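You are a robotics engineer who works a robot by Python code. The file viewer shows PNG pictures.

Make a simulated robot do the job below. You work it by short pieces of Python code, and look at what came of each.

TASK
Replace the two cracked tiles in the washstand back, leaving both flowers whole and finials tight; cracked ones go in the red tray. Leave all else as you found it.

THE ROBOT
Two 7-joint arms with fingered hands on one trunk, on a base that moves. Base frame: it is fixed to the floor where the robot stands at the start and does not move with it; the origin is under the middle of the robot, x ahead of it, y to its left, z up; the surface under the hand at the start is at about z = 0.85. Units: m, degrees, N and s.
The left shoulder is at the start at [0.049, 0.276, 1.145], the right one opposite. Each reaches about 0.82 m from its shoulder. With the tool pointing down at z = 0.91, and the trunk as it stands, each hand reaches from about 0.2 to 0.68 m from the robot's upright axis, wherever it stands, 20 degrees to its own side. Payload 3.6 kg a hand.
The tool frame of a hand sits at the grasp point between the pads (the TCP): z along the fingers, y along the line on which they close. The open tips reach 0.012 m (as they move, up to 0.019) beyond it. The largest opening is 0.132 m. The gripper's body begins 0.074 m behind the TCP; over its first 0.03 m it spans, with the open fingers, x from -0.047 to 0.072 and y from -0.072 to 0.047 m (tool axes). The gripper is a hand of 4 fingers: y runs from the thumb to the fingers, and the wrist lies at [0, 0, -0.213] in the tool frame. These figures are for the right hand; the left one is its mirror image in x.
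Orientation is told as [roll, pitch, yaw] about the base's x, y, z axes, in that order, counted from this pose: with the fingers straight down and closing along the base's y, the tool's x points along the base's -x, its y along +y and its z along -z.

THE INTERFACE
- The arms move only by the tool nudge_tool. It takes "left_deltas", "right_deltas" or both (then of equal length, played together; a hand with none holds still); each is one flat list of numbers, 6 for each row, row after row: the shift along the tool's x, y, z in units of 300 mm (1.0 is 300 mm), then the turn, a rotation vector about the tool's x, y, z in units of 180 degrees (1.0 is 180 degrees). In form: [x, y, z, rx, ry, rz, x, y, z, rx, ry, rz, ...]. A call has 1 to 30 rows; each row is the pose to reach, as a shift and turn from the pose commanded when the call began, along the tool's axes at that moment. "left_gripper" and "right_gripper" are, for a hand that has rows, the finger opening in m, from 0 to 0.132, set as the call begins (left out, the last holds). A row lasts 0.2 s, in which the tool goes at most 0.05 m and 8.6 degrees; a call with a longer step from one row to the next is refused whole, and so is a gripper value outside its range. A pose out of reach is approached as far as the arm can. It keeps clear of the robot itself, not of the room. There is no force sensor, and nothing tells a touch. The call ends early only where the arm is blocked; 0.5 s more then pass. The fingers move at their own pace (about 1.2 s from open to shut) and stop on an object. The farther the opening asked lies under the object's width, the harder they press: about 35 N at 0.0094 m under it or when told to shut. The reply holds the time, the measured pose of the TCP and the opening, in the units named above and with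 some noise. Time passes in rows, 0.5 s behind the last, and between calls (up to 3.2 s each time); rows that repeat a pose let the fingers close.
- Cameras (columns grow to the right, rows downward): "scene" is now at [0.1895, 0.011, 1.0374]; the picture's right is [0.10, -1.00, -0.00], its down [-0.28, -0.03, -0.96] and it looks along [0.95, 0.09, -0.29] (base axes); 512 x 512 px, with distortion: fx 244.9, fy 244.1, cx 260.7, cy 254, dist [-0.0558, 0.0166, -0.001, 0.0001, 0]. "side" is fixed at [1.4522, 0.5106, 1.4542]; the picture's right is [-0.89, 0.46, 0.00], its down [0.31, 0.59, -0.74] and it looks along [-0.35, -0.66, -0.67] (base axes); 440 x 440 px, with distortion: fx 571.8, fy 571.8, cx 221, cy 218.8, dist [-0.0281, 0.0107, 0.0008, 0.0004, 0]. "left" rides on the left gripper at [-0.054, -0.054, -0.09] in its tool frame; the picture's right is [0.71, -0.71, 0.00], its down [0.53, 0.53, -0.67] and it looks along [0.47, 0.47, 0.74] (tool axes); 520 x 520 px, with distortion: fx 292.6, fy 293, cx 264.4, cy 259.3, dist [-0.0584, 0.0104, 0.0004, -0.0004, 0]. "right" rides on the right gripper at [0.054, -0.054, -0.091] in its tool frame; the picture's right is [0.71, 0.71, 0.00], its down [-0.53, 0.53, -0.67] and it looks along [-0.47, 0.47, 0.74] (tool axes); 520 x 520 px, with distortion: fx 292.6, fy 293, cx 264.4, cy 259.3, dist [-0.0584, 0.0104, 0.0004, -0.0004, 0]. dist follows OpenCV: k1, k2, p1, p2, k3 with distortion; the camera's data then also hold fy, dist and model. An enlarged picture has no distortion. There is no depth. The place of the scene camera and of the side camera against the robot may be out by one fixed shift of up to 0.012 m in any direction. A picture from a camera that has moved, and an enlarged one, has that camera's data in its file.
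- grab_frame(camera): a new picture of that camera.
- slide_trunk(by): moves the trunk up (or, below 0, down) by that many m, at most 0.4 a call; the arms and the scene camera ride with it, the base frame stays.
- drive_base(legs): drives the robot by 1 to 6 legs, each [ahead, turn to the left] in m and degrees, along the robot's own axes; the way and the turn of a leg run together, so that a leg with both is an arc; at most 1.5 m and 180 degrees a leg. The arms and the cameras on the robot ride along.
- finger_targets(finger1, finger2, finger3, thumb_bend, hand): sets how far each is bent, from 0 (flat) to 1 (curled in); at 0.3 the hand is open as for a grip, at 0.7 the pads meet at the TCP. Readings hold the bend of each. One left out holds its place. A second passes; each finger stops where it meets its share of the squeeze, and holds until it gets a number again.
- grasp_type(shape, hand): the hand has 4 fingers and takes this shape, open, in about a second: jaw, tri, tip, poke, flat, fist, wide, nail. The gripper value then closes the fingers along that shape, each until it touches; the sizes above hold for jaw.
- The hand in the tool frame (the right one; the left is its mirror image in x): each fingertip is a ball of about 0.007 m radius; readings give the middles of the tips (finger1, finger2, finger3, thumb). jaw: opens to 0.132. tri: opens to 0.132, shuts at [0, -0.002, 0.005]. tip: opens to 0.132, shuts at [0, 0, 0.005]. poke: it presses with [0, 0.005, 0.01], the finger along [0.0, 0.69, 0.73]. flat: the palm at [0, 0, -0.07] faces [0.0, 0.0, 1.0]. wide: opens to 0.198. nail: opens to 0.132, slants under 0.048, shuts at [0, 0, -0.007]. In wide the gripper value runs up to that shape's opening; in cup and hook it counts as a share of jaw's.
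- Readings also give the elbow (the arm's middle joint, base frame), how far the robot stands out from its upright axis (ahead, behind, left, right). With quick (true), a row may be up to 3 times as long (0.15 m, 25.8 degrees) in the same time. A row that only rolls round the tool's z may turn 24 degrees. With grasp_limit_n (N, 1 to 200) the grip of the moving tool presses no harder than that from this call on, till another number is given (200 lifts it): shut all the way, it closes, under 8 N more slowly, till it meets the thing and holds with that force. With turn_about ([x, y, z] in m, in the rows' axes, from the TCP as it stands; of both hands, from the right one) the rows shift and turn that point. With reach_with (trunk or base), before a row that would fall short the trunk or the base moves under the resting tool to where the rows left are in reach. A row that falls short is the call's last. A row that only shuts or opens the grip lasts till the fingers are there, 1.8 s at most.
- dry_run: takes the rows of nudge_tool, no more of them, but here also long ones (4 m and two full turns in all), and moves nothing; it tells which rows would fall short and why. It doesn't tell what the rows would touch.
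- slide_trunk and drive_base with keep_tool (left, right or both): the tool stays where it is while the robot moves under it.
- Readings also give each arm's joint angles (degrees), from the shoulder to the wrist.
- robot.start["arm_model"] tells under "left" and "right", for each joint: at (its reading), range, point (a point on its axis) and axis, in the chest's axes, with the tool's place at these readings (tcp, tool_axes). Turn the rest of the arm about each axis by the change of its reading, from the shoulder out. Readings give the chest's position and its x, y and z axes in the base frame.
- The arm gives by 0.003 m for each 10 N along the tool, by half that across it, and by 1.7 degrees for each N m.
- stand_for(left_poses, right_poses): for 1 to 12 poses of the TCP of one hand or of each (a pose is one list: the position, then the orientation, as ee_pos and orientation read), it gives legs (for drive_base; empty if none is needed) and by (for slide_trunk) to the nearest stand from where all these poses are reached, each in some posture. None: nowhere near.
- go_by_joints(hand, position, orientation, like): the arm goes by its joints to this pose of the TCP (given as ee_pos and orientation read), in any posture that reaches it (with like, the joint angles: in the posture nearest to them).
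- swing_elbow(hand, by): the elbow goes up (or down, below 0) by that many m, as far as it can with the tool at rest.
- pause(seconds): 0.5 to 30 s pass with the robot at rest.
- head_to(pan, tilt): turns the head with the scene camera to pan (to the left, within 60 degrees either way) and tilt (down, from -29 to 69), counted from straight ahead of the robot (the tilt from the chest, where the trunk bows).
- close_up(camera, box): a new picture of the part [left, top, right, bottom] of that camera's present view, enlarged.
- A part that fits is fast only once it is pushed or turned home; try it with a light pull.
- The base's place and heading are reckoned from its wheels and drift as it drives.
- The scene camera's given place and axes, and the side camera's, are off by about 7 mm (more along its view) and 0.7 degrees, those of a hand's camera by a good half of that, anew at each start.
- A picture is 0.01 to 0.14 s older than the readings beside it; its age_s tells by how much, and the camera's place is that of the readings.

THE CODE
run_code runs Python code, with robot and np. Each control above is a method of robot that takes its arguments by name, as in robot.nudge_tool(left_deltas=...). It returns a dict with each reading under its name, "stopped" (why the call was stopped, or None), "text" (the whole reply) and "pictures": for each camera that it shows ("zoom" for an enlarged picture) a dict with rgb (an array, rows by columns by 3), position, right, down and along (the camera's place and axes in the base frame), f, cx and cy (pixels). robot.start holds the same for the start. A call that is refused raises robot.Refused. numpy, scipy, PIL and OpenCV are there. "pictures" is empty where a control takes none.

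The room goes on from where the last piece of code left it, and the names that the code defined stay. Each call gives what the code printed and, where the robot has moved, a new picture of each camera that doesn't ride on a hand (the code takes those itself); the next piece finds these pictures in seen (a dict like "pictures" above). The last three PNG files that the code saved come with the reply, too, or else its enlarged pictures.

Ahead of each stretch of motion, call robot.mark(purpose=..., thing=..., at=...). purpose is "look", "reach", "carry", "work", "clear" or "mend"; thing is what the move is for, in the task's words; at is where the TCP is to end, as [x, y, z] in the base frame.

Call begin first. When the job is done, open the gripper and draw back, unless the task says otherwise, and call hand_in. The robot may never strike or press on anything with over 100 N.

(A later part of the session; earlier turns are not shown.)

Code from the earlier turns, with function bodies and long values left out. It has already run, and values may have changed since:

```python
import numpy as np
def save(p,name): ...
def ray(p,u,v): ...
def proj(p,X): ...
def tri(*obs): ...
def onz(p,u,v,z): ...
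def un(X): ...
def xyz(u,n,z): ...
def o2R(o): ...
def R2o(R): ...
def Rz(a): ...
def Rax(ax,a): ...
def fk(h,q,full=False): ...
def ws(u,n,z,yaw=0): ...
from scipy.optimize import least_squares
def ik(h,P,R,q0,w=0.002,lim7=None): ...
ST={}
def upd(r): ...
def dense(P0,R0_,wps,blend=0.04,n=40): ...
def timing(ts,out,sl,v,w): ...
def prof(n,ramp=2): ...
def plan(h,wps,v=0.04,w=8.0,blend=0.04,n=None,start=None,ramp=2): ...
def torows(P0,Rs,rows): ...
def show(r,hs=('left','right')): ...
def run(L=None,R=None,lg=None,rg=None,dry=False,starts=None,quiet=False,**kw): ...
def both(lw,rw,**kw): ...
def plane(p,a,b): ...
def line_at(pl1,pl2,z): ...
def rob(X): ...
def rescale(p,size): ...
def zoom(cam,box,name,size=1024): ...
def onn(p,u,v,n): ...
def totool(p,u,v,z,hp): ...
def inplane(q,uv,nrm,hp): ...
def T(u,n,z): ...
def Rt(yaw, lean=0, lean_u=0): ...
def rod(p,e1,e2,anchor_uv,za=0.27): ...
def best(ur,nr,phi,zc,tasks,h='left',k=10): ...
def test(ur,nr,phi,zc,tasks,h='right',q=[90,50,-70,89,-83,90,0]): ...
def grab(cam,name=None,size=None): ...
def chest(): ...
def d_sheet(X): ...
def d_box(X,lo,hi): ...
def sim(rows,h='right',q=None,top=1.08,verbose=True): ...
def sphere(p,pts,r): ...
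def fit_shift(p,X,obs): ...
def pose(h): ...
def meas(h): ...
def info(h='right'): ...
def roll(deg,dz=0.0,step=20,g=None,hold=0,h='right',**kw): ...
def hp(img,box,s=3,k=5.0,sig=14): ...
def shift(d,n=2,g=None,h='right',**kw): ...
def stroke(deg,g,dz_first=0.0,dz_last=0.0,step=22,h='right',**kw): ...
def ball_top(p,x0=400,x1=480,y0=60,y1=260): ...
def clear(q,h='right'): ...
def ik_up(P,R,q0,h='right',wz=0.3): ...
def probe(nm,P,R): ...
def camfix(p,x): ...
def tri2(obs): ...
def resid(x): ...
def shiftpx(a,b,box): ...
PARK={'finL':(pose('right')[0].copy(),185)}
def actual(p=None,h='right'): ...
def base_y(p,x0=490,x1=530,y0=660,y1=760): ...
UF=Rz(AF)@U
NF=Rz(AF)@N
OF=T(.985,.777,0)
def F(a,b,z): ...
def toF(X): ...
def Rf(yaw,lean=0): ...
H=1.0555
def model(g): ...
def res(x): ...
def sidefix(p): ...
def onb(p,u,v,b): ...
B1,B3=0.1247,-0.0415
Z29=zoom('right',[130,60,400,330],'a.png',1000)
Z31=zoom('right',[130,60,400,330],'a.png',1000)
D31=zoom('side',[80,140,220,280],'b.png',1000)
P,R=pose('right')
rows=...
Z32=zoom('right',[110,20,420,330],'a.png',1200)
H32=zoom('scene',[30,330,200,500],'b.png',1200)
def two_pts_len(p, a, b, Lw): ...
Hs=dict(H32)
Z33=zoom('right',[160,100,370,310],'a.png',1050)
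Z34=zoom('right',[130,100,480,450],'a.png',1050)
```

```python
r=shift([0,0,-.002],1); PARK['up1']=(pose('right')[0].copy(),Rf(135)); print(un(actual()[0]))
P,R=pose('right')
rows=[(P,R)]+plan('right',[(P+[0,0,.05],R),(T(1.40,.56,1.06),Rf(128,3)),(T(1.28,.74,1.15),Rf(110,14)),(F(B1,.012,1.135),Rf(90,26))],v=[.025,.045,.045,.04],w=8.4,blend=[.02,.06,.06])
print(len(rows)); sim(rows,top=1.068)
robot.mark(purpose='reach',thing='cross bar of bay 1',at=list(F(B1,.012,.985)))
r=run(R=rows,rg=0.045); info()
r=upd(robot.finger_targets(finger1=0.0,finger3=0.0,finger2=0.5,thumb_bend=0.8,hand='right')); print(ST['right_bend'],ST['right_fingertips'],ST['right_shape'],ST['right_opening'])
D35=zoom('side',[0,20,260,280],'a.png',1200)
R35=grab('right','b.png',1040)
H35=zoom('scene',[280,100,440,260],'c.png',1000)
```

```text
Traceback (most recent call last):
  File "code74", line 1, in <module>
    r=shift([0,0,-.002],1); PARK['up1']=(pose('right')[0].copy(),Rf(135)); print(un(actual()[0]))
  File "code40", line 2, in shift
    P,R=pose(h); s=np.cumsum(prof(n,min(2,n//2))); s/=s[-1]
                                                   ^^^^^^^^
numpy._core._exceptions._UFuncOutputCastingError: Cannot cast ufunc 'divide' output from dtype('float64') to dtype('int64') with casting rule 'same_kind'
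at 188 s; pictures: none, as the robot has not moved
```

```python
def prof(n,ramp=2): return np.array([min(1.,(i+1)/(ramp+1),(n-i)/(ramp+1)) for i in range(n)],float)
r=shift([0,0,-.002],1); PARK['up1']=(pose('right')[0].copy(),Rf(135)); print(un(actual()[0]))
P,R=pose('right')
rows=[(P,R)]+plan('right',[(P+[0,0,.05],R),(T(1.40,.56,1.06),Rf(128,3)),(T(1.28,.74,1.15),Rf(110,14)),(F(B1,.012,1.135),Rf(90,26))],v=[.025,.045,.045,.04],w=8.4,blend=[.02,.06,.06])
print(len(rows)); sim(rows,top=1.068)
robot.mark(purpose='reach',thing='cross bar of bay 1',at=list(F(B1,.012,.985)))
r=run(R=rows,rg=0.045); info()
r=upd(robot.finger_targets(finger1=0.0,finger3=0.0,finger2=0.5,thumb_bend=0.8,hand='right')); print(ST['right_bend'],ST['right_fingertips'],ST['right_shape'],ST['right_opening'])
D35=zoom('side',[0,20,260,280],'a.png',1200)
R35=grab('right','b.png',1040)
H35=zoom('scene',[280,100,440,260],'c.png',1000)
```

```text
[1.4358 0.4777 0.9137]
18
end q [ 74.  76. -87.  81. -57.  85.  59.] elbow [0.8762 0.7333 1.4111] {'reach': (-0.0, 17), 'ang': (-0.0, 17), 'jmargin': (21.133, 0), 'fore-wall': (0.028, 17)}
t 193.7 stopped None
right unz [1.1063 0.7864 1.1365] ori [25.8  0.  38.9] open 0.0441 jaw bend [0.57, 0.56, 0.56, 0.57] q [71.4, 76.8, -83.6, 83.6, -58.6, 84.5, 60.6]
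 cmd [1.1096 0.7903 1.135 ] meas-cmd [-0.0033 -0.0039  0.0015] cam in cmd tool [ 0.0563 -0.0501 -0.0894] along [-0.4772  0.4661  0.745 ] right [0.7047 0.7095 0.0075]
 tips [[0.0292, -0.0003, 0.0049], [-0.0008, 0.0293, 0.005], [-0.0301, -0.0001, 0.0051], [-0.0003, -0.0293, 0.006]] open 0.0441 j [71.4, 76.8, -83.6, 83.6, -58.6, 84.5, 60.6]
[0.44, 0.5, 0.44, 0.67] [[0.0498, 0.0003, 0.007], [0.0, 0.0402, 0.0054], [-0.0506, -0.0005, 0.0064], [0.0002, -0.0078, 0.0028]] fingers 0.0348
at 195 s; pictures: scene, side, a.png, b.png, c.png
```

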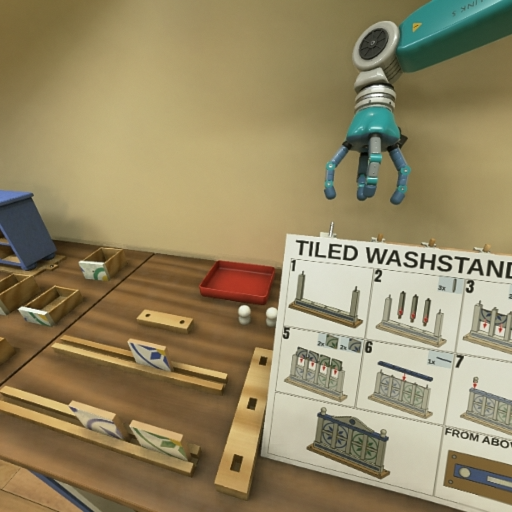

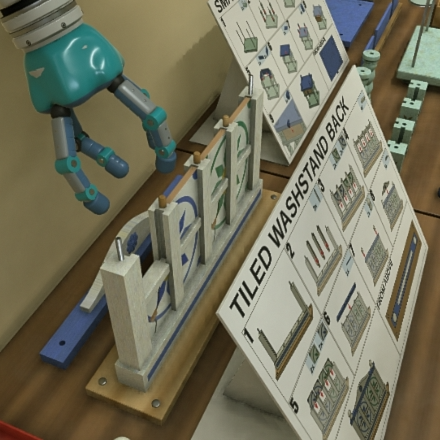

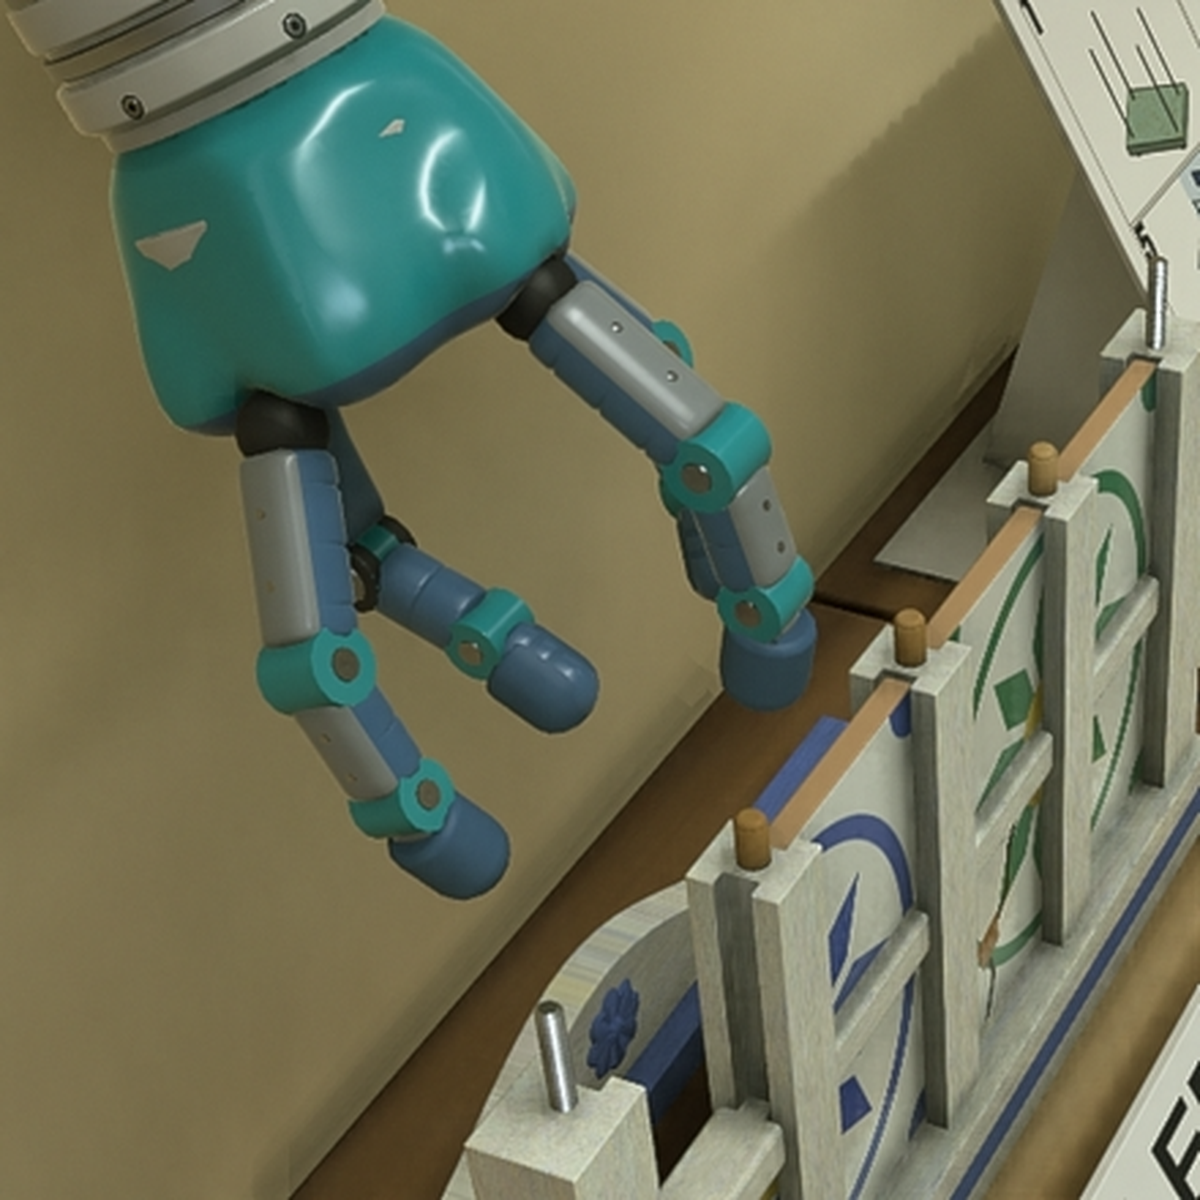

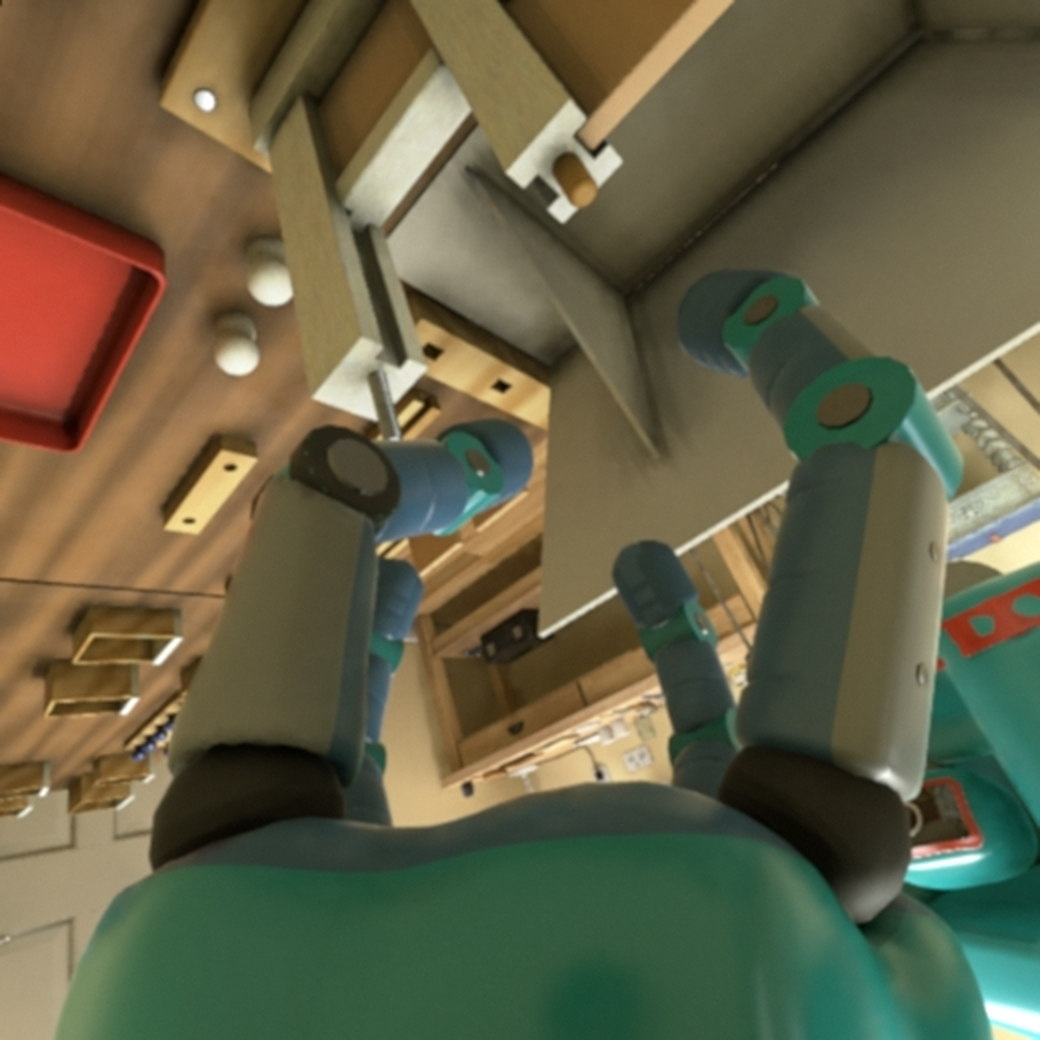

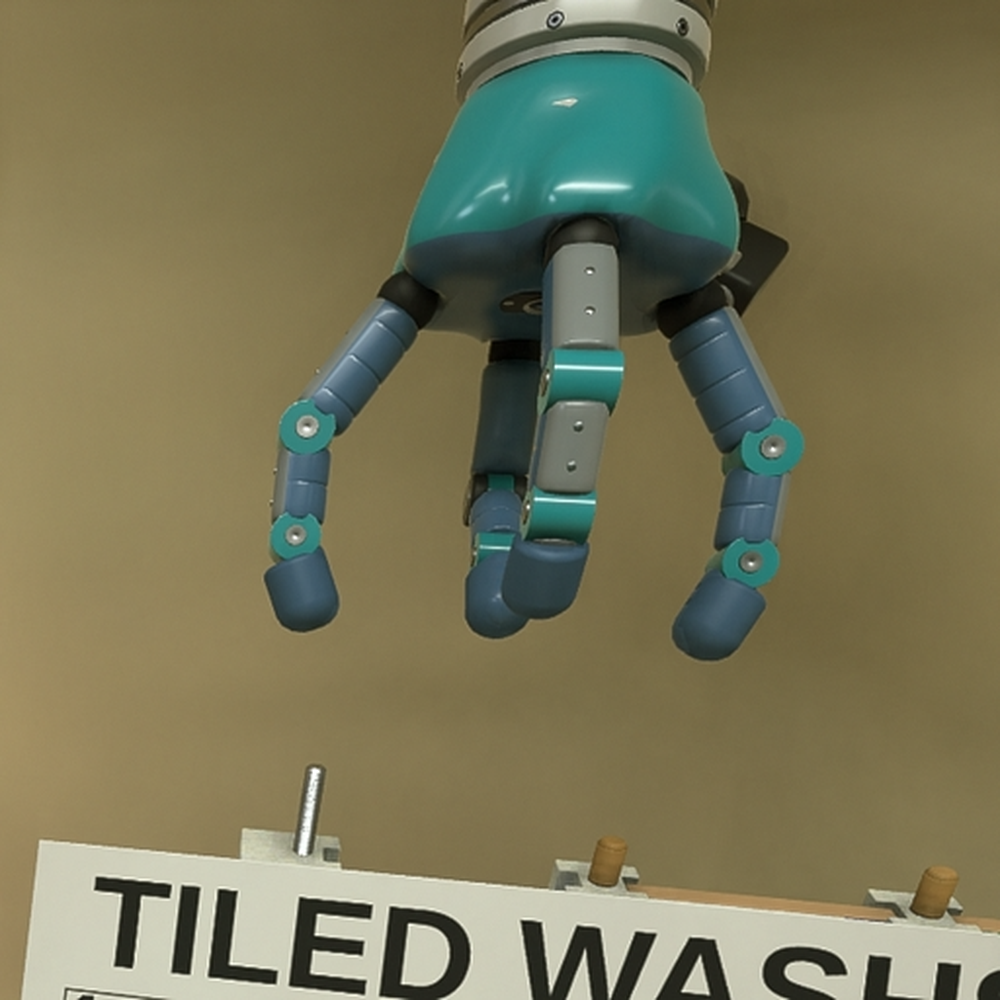

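```python
r=upd(robot.pause(seconds=0.5)); print(ST['time_s'],ST['right_bend'],ST['right_fingertips'],ST['right_shape'],ST['right_opening'])
D35=zoom('side',[0,20,260,280],'a.png',1200)
H35=zoom('scene',[280,100,440,260],'c.png',1000)
```

```text
195.4 [0.38, 0.5, 0.38, 0.78] [[0.0594, 0.0002, 0.0059], [0.0, 0.0402, 0.0054], [-0.0606, 0.0003, 0.0064], [-0.0013, 0.0042, -0.0018]] fingers 0.0451
at 195 s; pictures: scene, side, a.png, c.png
```

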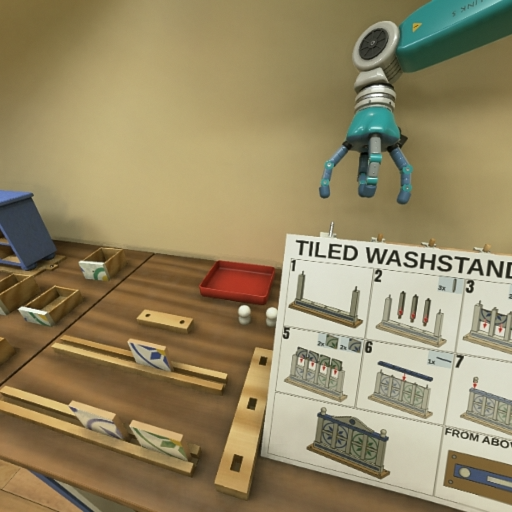

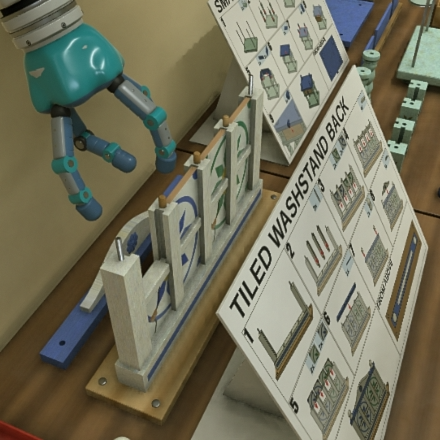

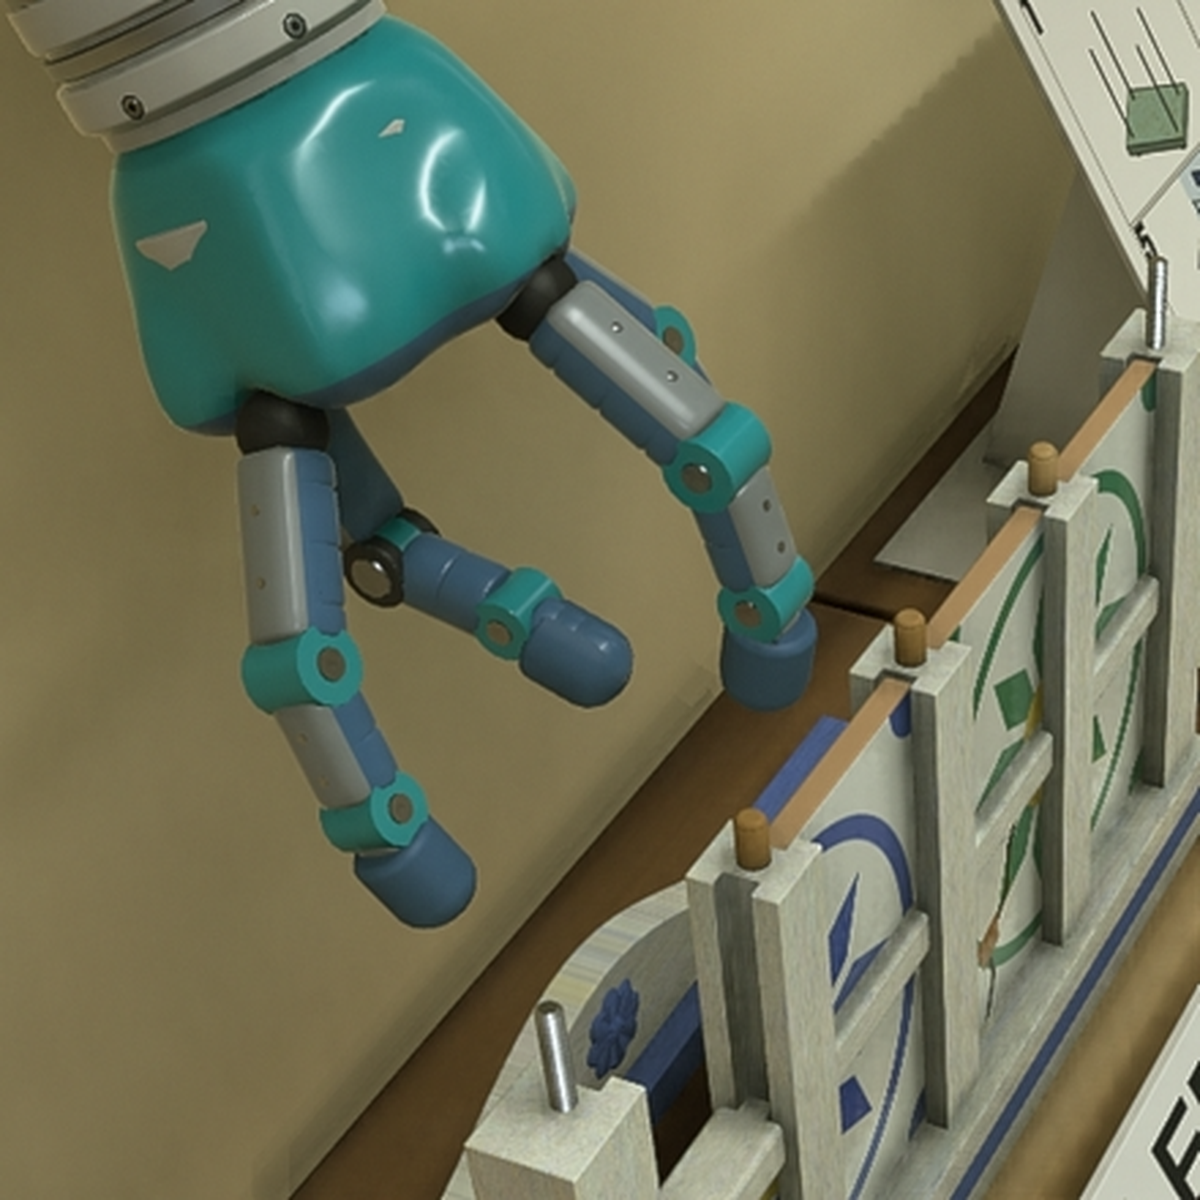

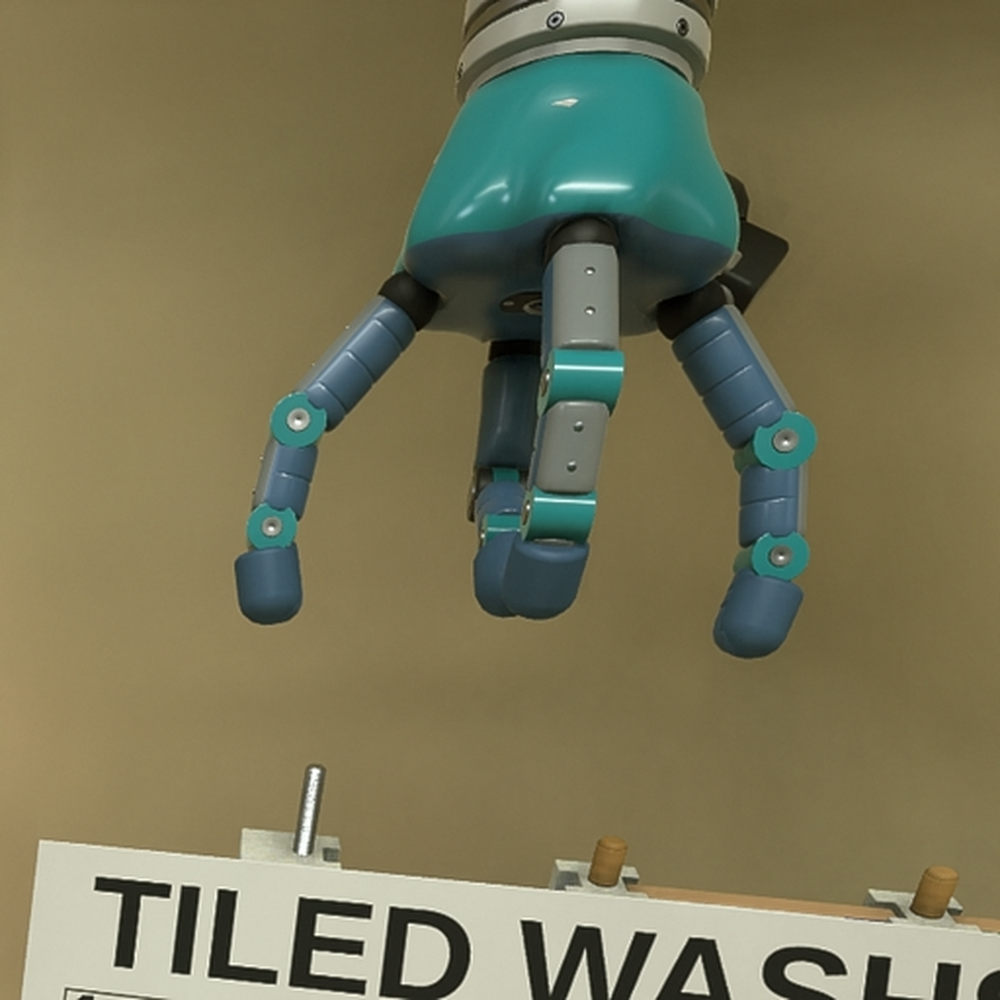

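```python
TH=[(0.57,-0.0293,0.006),(0.67,-0.0078,0.0028),(0.78,0.0042,-0.0018)]
r=upd(robot.finger_targets(finger1=0.0,finger3=0.0,thumb_bend=0.92,hand='right')); print(ST['time_s'],ST['right_bend'],ST['right_fingertips'])
r=upd(robot.pause(seconds=0.7)); print(ST['time_s'],ST['right_bend'],ST['right_fingertips'])
D36=zoom('side',[0,20,260,280],'a.png',1200)
H36=zoom('scene',[280,100,440,260],'c.png',1000)
```

```text
196.7 [0.2, 0.5, 0.19, 0.94] [[0.0838, 0.0, -0.0019], [0.0, 0.0402, 0.0054], [-0.0858, 0.0, -0.0022], [-0.0003, 0.0189, -0.0207]]
197.4 [0.1, 0.5, 0.08, 0.93] [[0.093, 0.0005, -0.0088], [0.0, 0.0402, 0.0054], [-0.0944, -0.0003, -0.0079], [0.0004, 0.0187, -0.0237]]
at 197 s; pictures: scene, side, a.png, c.png
```

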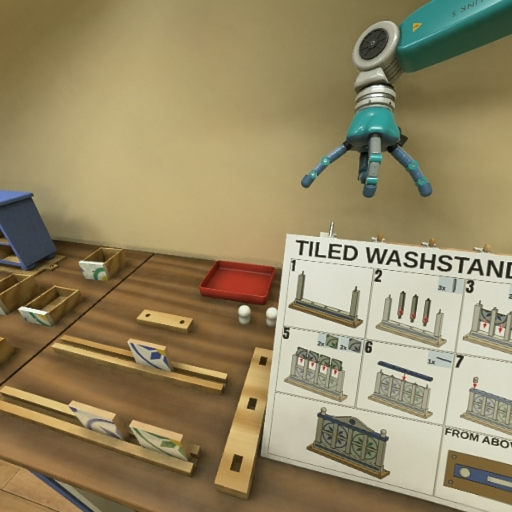

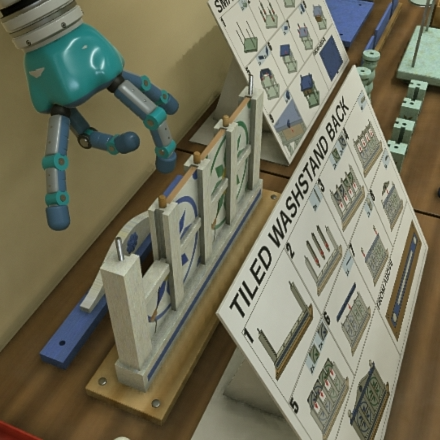

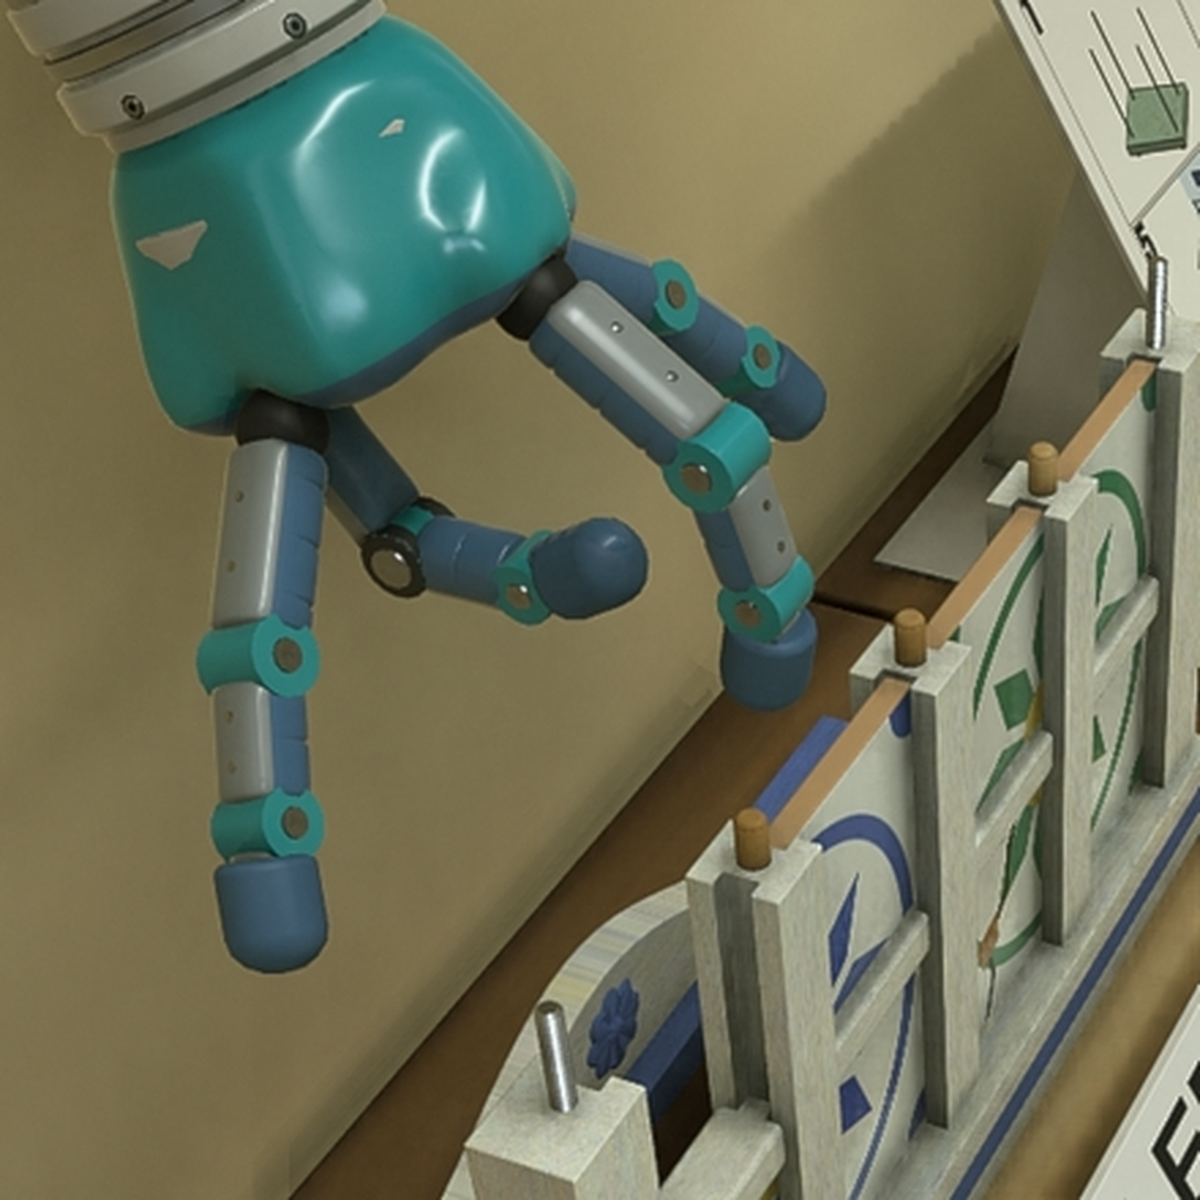

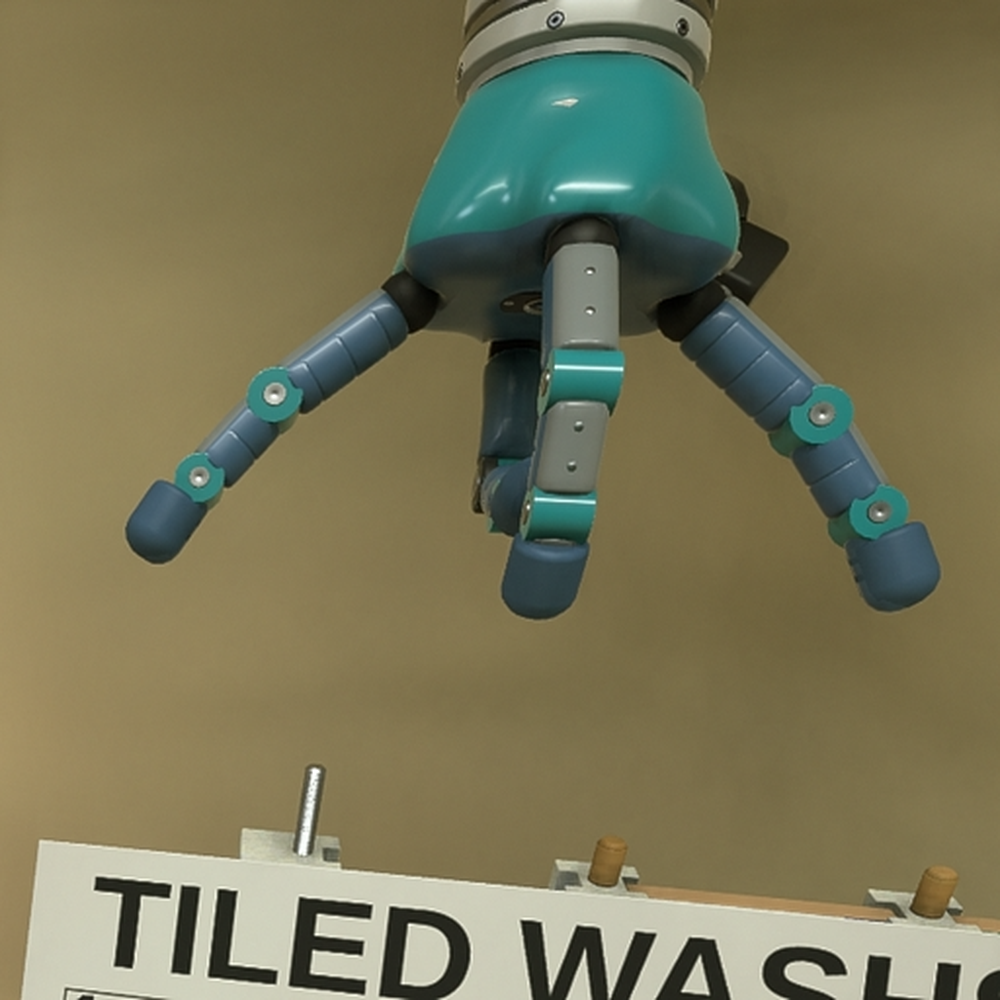

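```python
def ona(p,u,v,a):
    o,d=ray(p,u,v); return toF(o+d*(a-(o-OF)@UF)/(d@UF))
q=sidefix(D31)
for nm,uv in dict(tf=(634,884),bf=(637,942),tb=(535,859),tongue_f=(610,848),tongue_b=(577,841)).items(): print(nm,ona(q,*uv,0.0947),ona(q,*uv,0.0905))
for z in (0.9845,0.986):
    print(z,[toF(onz(Z31,*uv,z)) for uv in [(360,244),(634,241),(366,327),(632,324)]])
print('post/muntin top by same picture',[toF(onz(Z31,*uv,H)) for uv in [(305,366),(698,365),(738,499),(150,514)]])
print('plinth top',[toF(onz(Z31,*uv,H-0.1531)) for uv in [(378,128),(612,127)]])
D36b=zoom('side',[120,255,190,325],'a.png',1000)
R36=zoom('right',[120,0,340,220],'b.png',1100); print(toF(actual(R36)[0]),R2o(actual(R36)[1]),R2o(pose('right')[1]))
```

```text
tf [ 0.0947 -0.0077  0.9832] [ 0.0905 -0.0052  0.9781]
bf [ 0.0947 -0.0073  0.9698] [ 0.0905 -0.0048  0.9645]
tb [0.0947 0.0098 0.9816] [0.0905 0.0125 0.9764]
tongue_f [ 0.0947 -0.004   0.9897] [ 0.0905 -0.0015  0.9847]
tongue_b [0.0947 0.0018 0.9889] [0.0905 0.0044 0.9838]
0.9845 [array([0.1541, 0.0075, 0.9845]), array([0.0981, 0.0077, 0.9845]), array([ 0.1544, -0.0093,  0.9845]), array([ 0.0971, -0.0091,  0.9845])]
0.986 [array([0.1539, 0.0079, 0.986 ]), array([0.0982, 0.0081, 0.986 ]), array([ 0.1542, -0.0088,  0.986 ]), array([ 0.0973, -0.0085,  0.986 ])]
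post/muntin top by same picture [array([0.1552, 0.0109, 1.0555]), array([0.0956, 0.0106, 1.0555]), array([ 0.0862, -0.012 ,  1.0555]), array([ 0.1845, -0.0141,  1.0555])]
plinth top [array([0.157 , 0.0119, 0.9024]), array([0.096 , 0.0117, 0.9024])]
[0.1242 0.0084 1.1353] [25.6042 -0.1678 39.131 ] [26.   0.  39.2]
at 197 s; pictures: a.png, b.png
```

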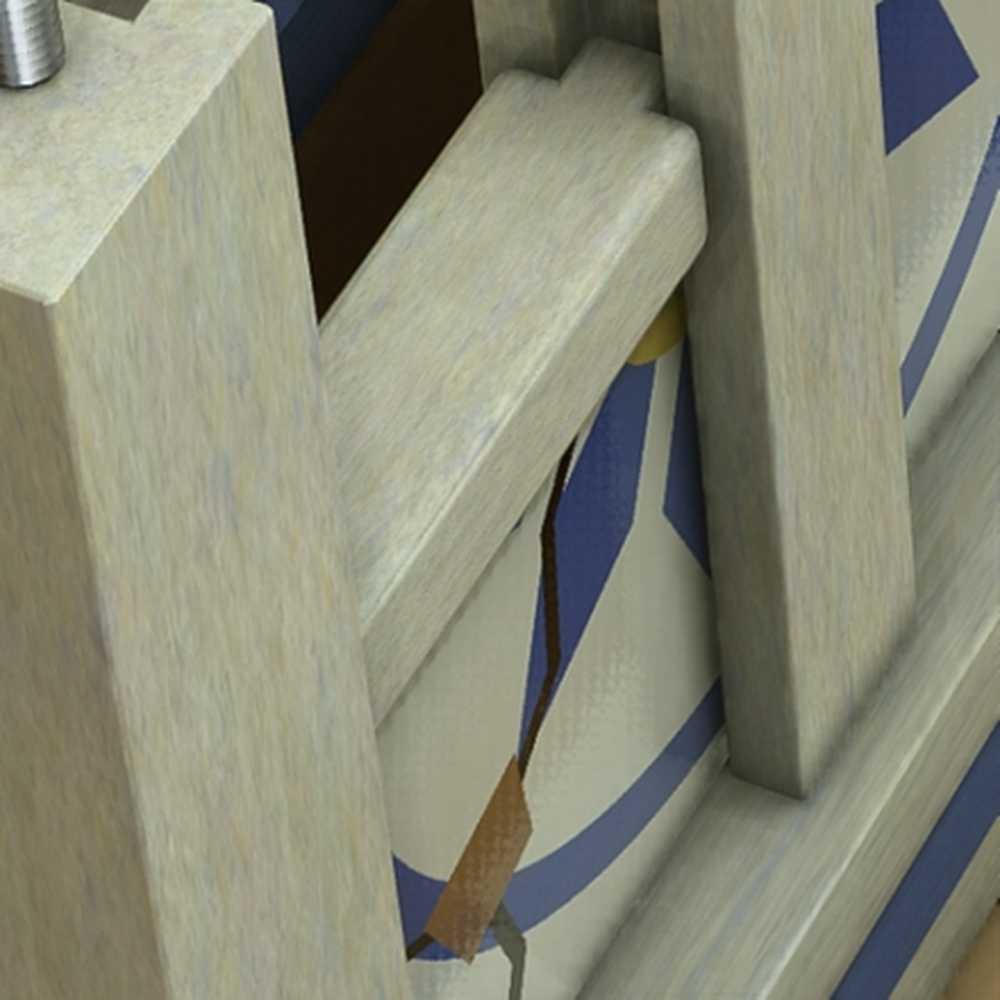

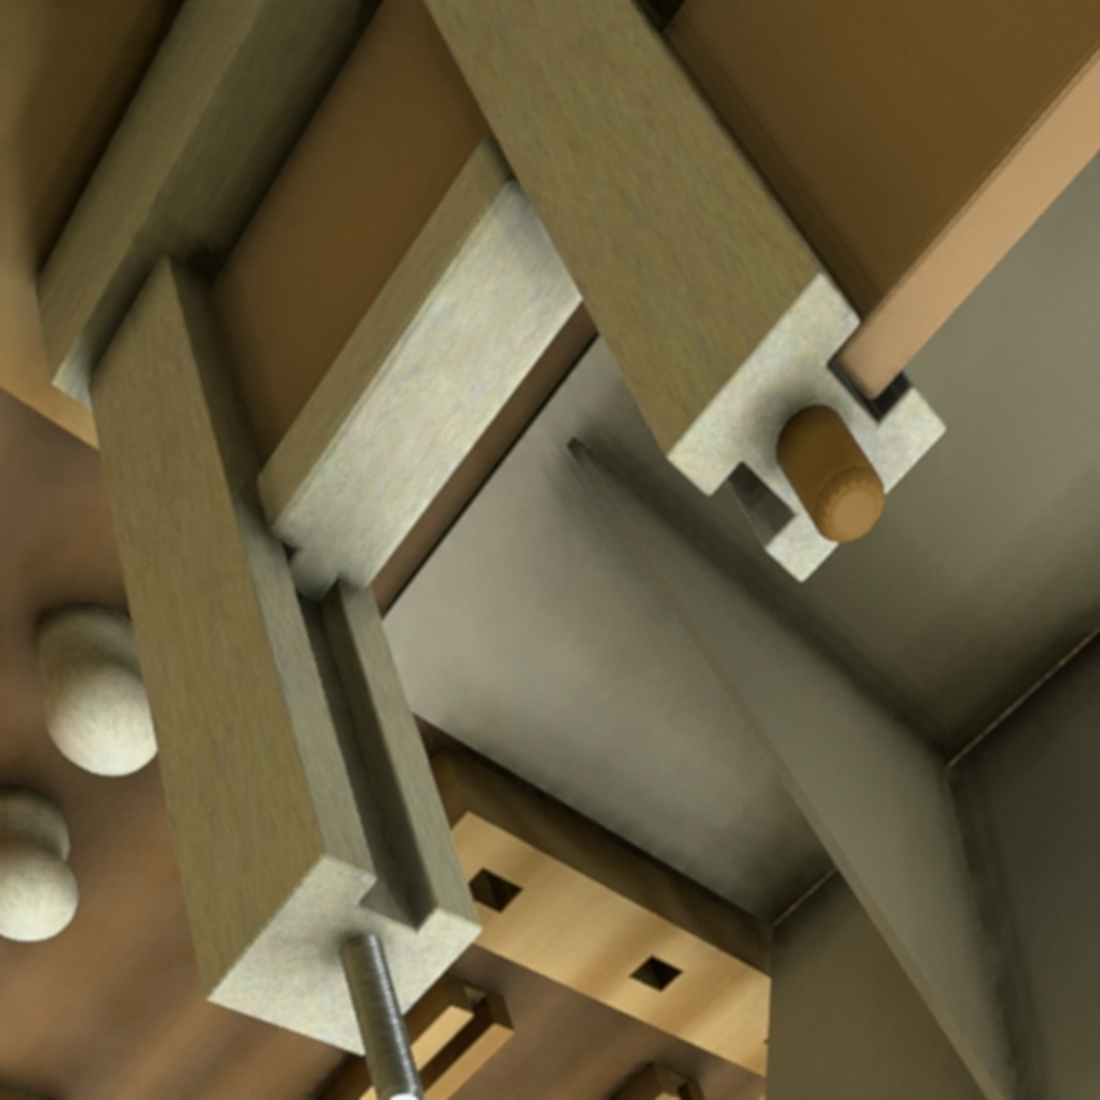

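```python
r=upd(robot.finger_targets(finger1=0.0,finger3=0.0,finger2=0.44,thumb_bend=0.8,hand='right')); print(ST['time_s'],ST['right_bend'],ST['right_fingertips'])
def locate(p,pairs):
    """shift of the camera (in frame coordinates) that fits known frame corners"""
    X=np.array([F(*a) for a,_ in pairs]); o=np.array([b_ for _,b_ in pairs],float)
    def res(t):
        q=dict(p); q['position']=p['position']+t[0]*UF+t[1]*NF+[0,0,t[2]]; return (proj(q,X)-o).ravel()
    s=least_squares(res,np.zeros(3)); print('shift mm',s.x*1000,'res',np.abs(res(s.x)).max().round(1)); return s.x
m1l,m1r=0.0831+0.01075,0.0831-0.01075
t=locate(R36,[((m1l,.0114,H),(668,457)),((m1r,.0114,H),(820,272)),((m1r,-.0114,H),(945,427)),((m1l,-.0114,H),(803,581)),((.1555,.0125,H),(325,855)),((.1555,-.0125,H),(480,928)),((.1835,.0125,H),(208,997)),((.1555,.0125,H-.1531),(168,256))])
t2=locate(Z31,[((m1l,.0114,H),(698,365)),((m1r,.0114,H),(836,363)),((m1r,-.0114,H),(811,499)),((.1555,.0125,H),(305,366)),((.1835,.0125,H),(118,369)),((.1835,-.0125,H),(150,514)),((.1555,.0125,H-.1531),(378,128)),((m1l,.0114,H-.1531),(612,127))])
```

```text
198.5 [0.01, 0.44, 0.04, 0.82] [[0.0981, -0.0004, -0.0106], [0.0, 0.0491, 0.0057], [-0.0967, -0.0009, -0.0108], [-0.0003, 0.01, -0.0105]]
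shift mm [-2.428   1.781   1.4039] res 6.4
shift mm [-1.1223  2.0064  2.2523] res 8.1
at 199 s; pictures: scene, side
```

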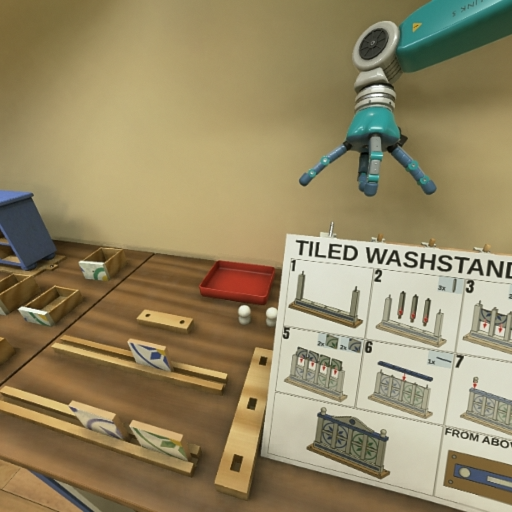

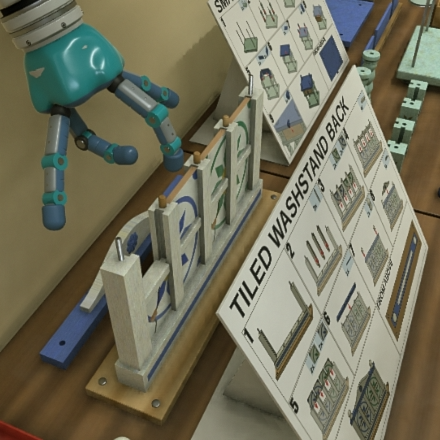

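```python
RB=Rf(90,23)
OFFL=np.array([-0.0015,-0.0025,0.0005])   # true minus commanded, leaning at bay 1
def Fc(a,b_,z,off): return F(a-off[0],b_-off[1],z-off[2])
rows=plan('right',[(Fc(B1,.0235,1.08,OFFL),RB),(Fc(B1,.0235,1.000,OFFL),RB)],v=[.03,.02],blend=.02)
sim(rows,top=1.0)
r=run(R=rows,quiet=True); print(r['stopped'],ST['right_bend']); info()
D37=zoom('side',[50,180,210,340],'a.png',1120)
R37=zoom('right',[130,60,400,330],'b.png',1080); A37=actual(R37); print(toF(A37[0]),R2o(A37[1]))
tp_=A37[0]+np.array(ST['right_fingertips'])@A37[1].T; print([toF(x) for x in tp_]); print(proj(sidefix(D37),tp_),proj(R37,tp_))
```

```text
end q [ 61.  64. -88.  69. -63.  73.  52.] elbow [0.9084 0.7371 1.3386] {'reach': (-0.0, 7), 'ang': (-0.0, 7), 'jmargin': (30.878, 0), 'fore-wall': (0.024, 3), 'cam-wall': (0.03, 3)}
None [0.01, 0.44, 0.04, 0.81]
 cmd [1.1109 0.8043 0.9995] meas-cmd [-0.001  -0.0009  0.0021] cam in cmd tool [ 0.0562 -0.0536 -0.0913] along [-0.4763  0.472   0.7418] right [0.7047 0.7095 0.001 ]
 tips [[0.0979, -0.0005, -0.0116], [0.0, 0.0491, 0.0057], [-0.0967, -0.0009, -0.0108], [0.0001, 0.0095, -0.0117]] open 0.084 j [61.4, 64.9, -88.2, 69.5, -62.7, 72.4, 51.9]
[0.1242 0.0257 1.001 ] [23.0517 -0.2295 39.143 ]
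[array([0.0263, 0.0306, 1.0111]), array([ 0.1242, -0.0217,  1.015 ]), array([0.2209, 0.0308, 1.011 ]), array([0.1241, 0.0215, 1.0155])]
[[805.4784 133.5578]
 [810.3105 598.8534]
 [133.6976 987.5067]
 [554.2195 512.4446]] [[1771.2998  -50.946 ]
 [ 810.6188  943.7973]
 [  43.4599 1195.1534]
 [ 609.6179  893.0334]]
at 200 s; pictures: scene, side, a.png, b.png
```

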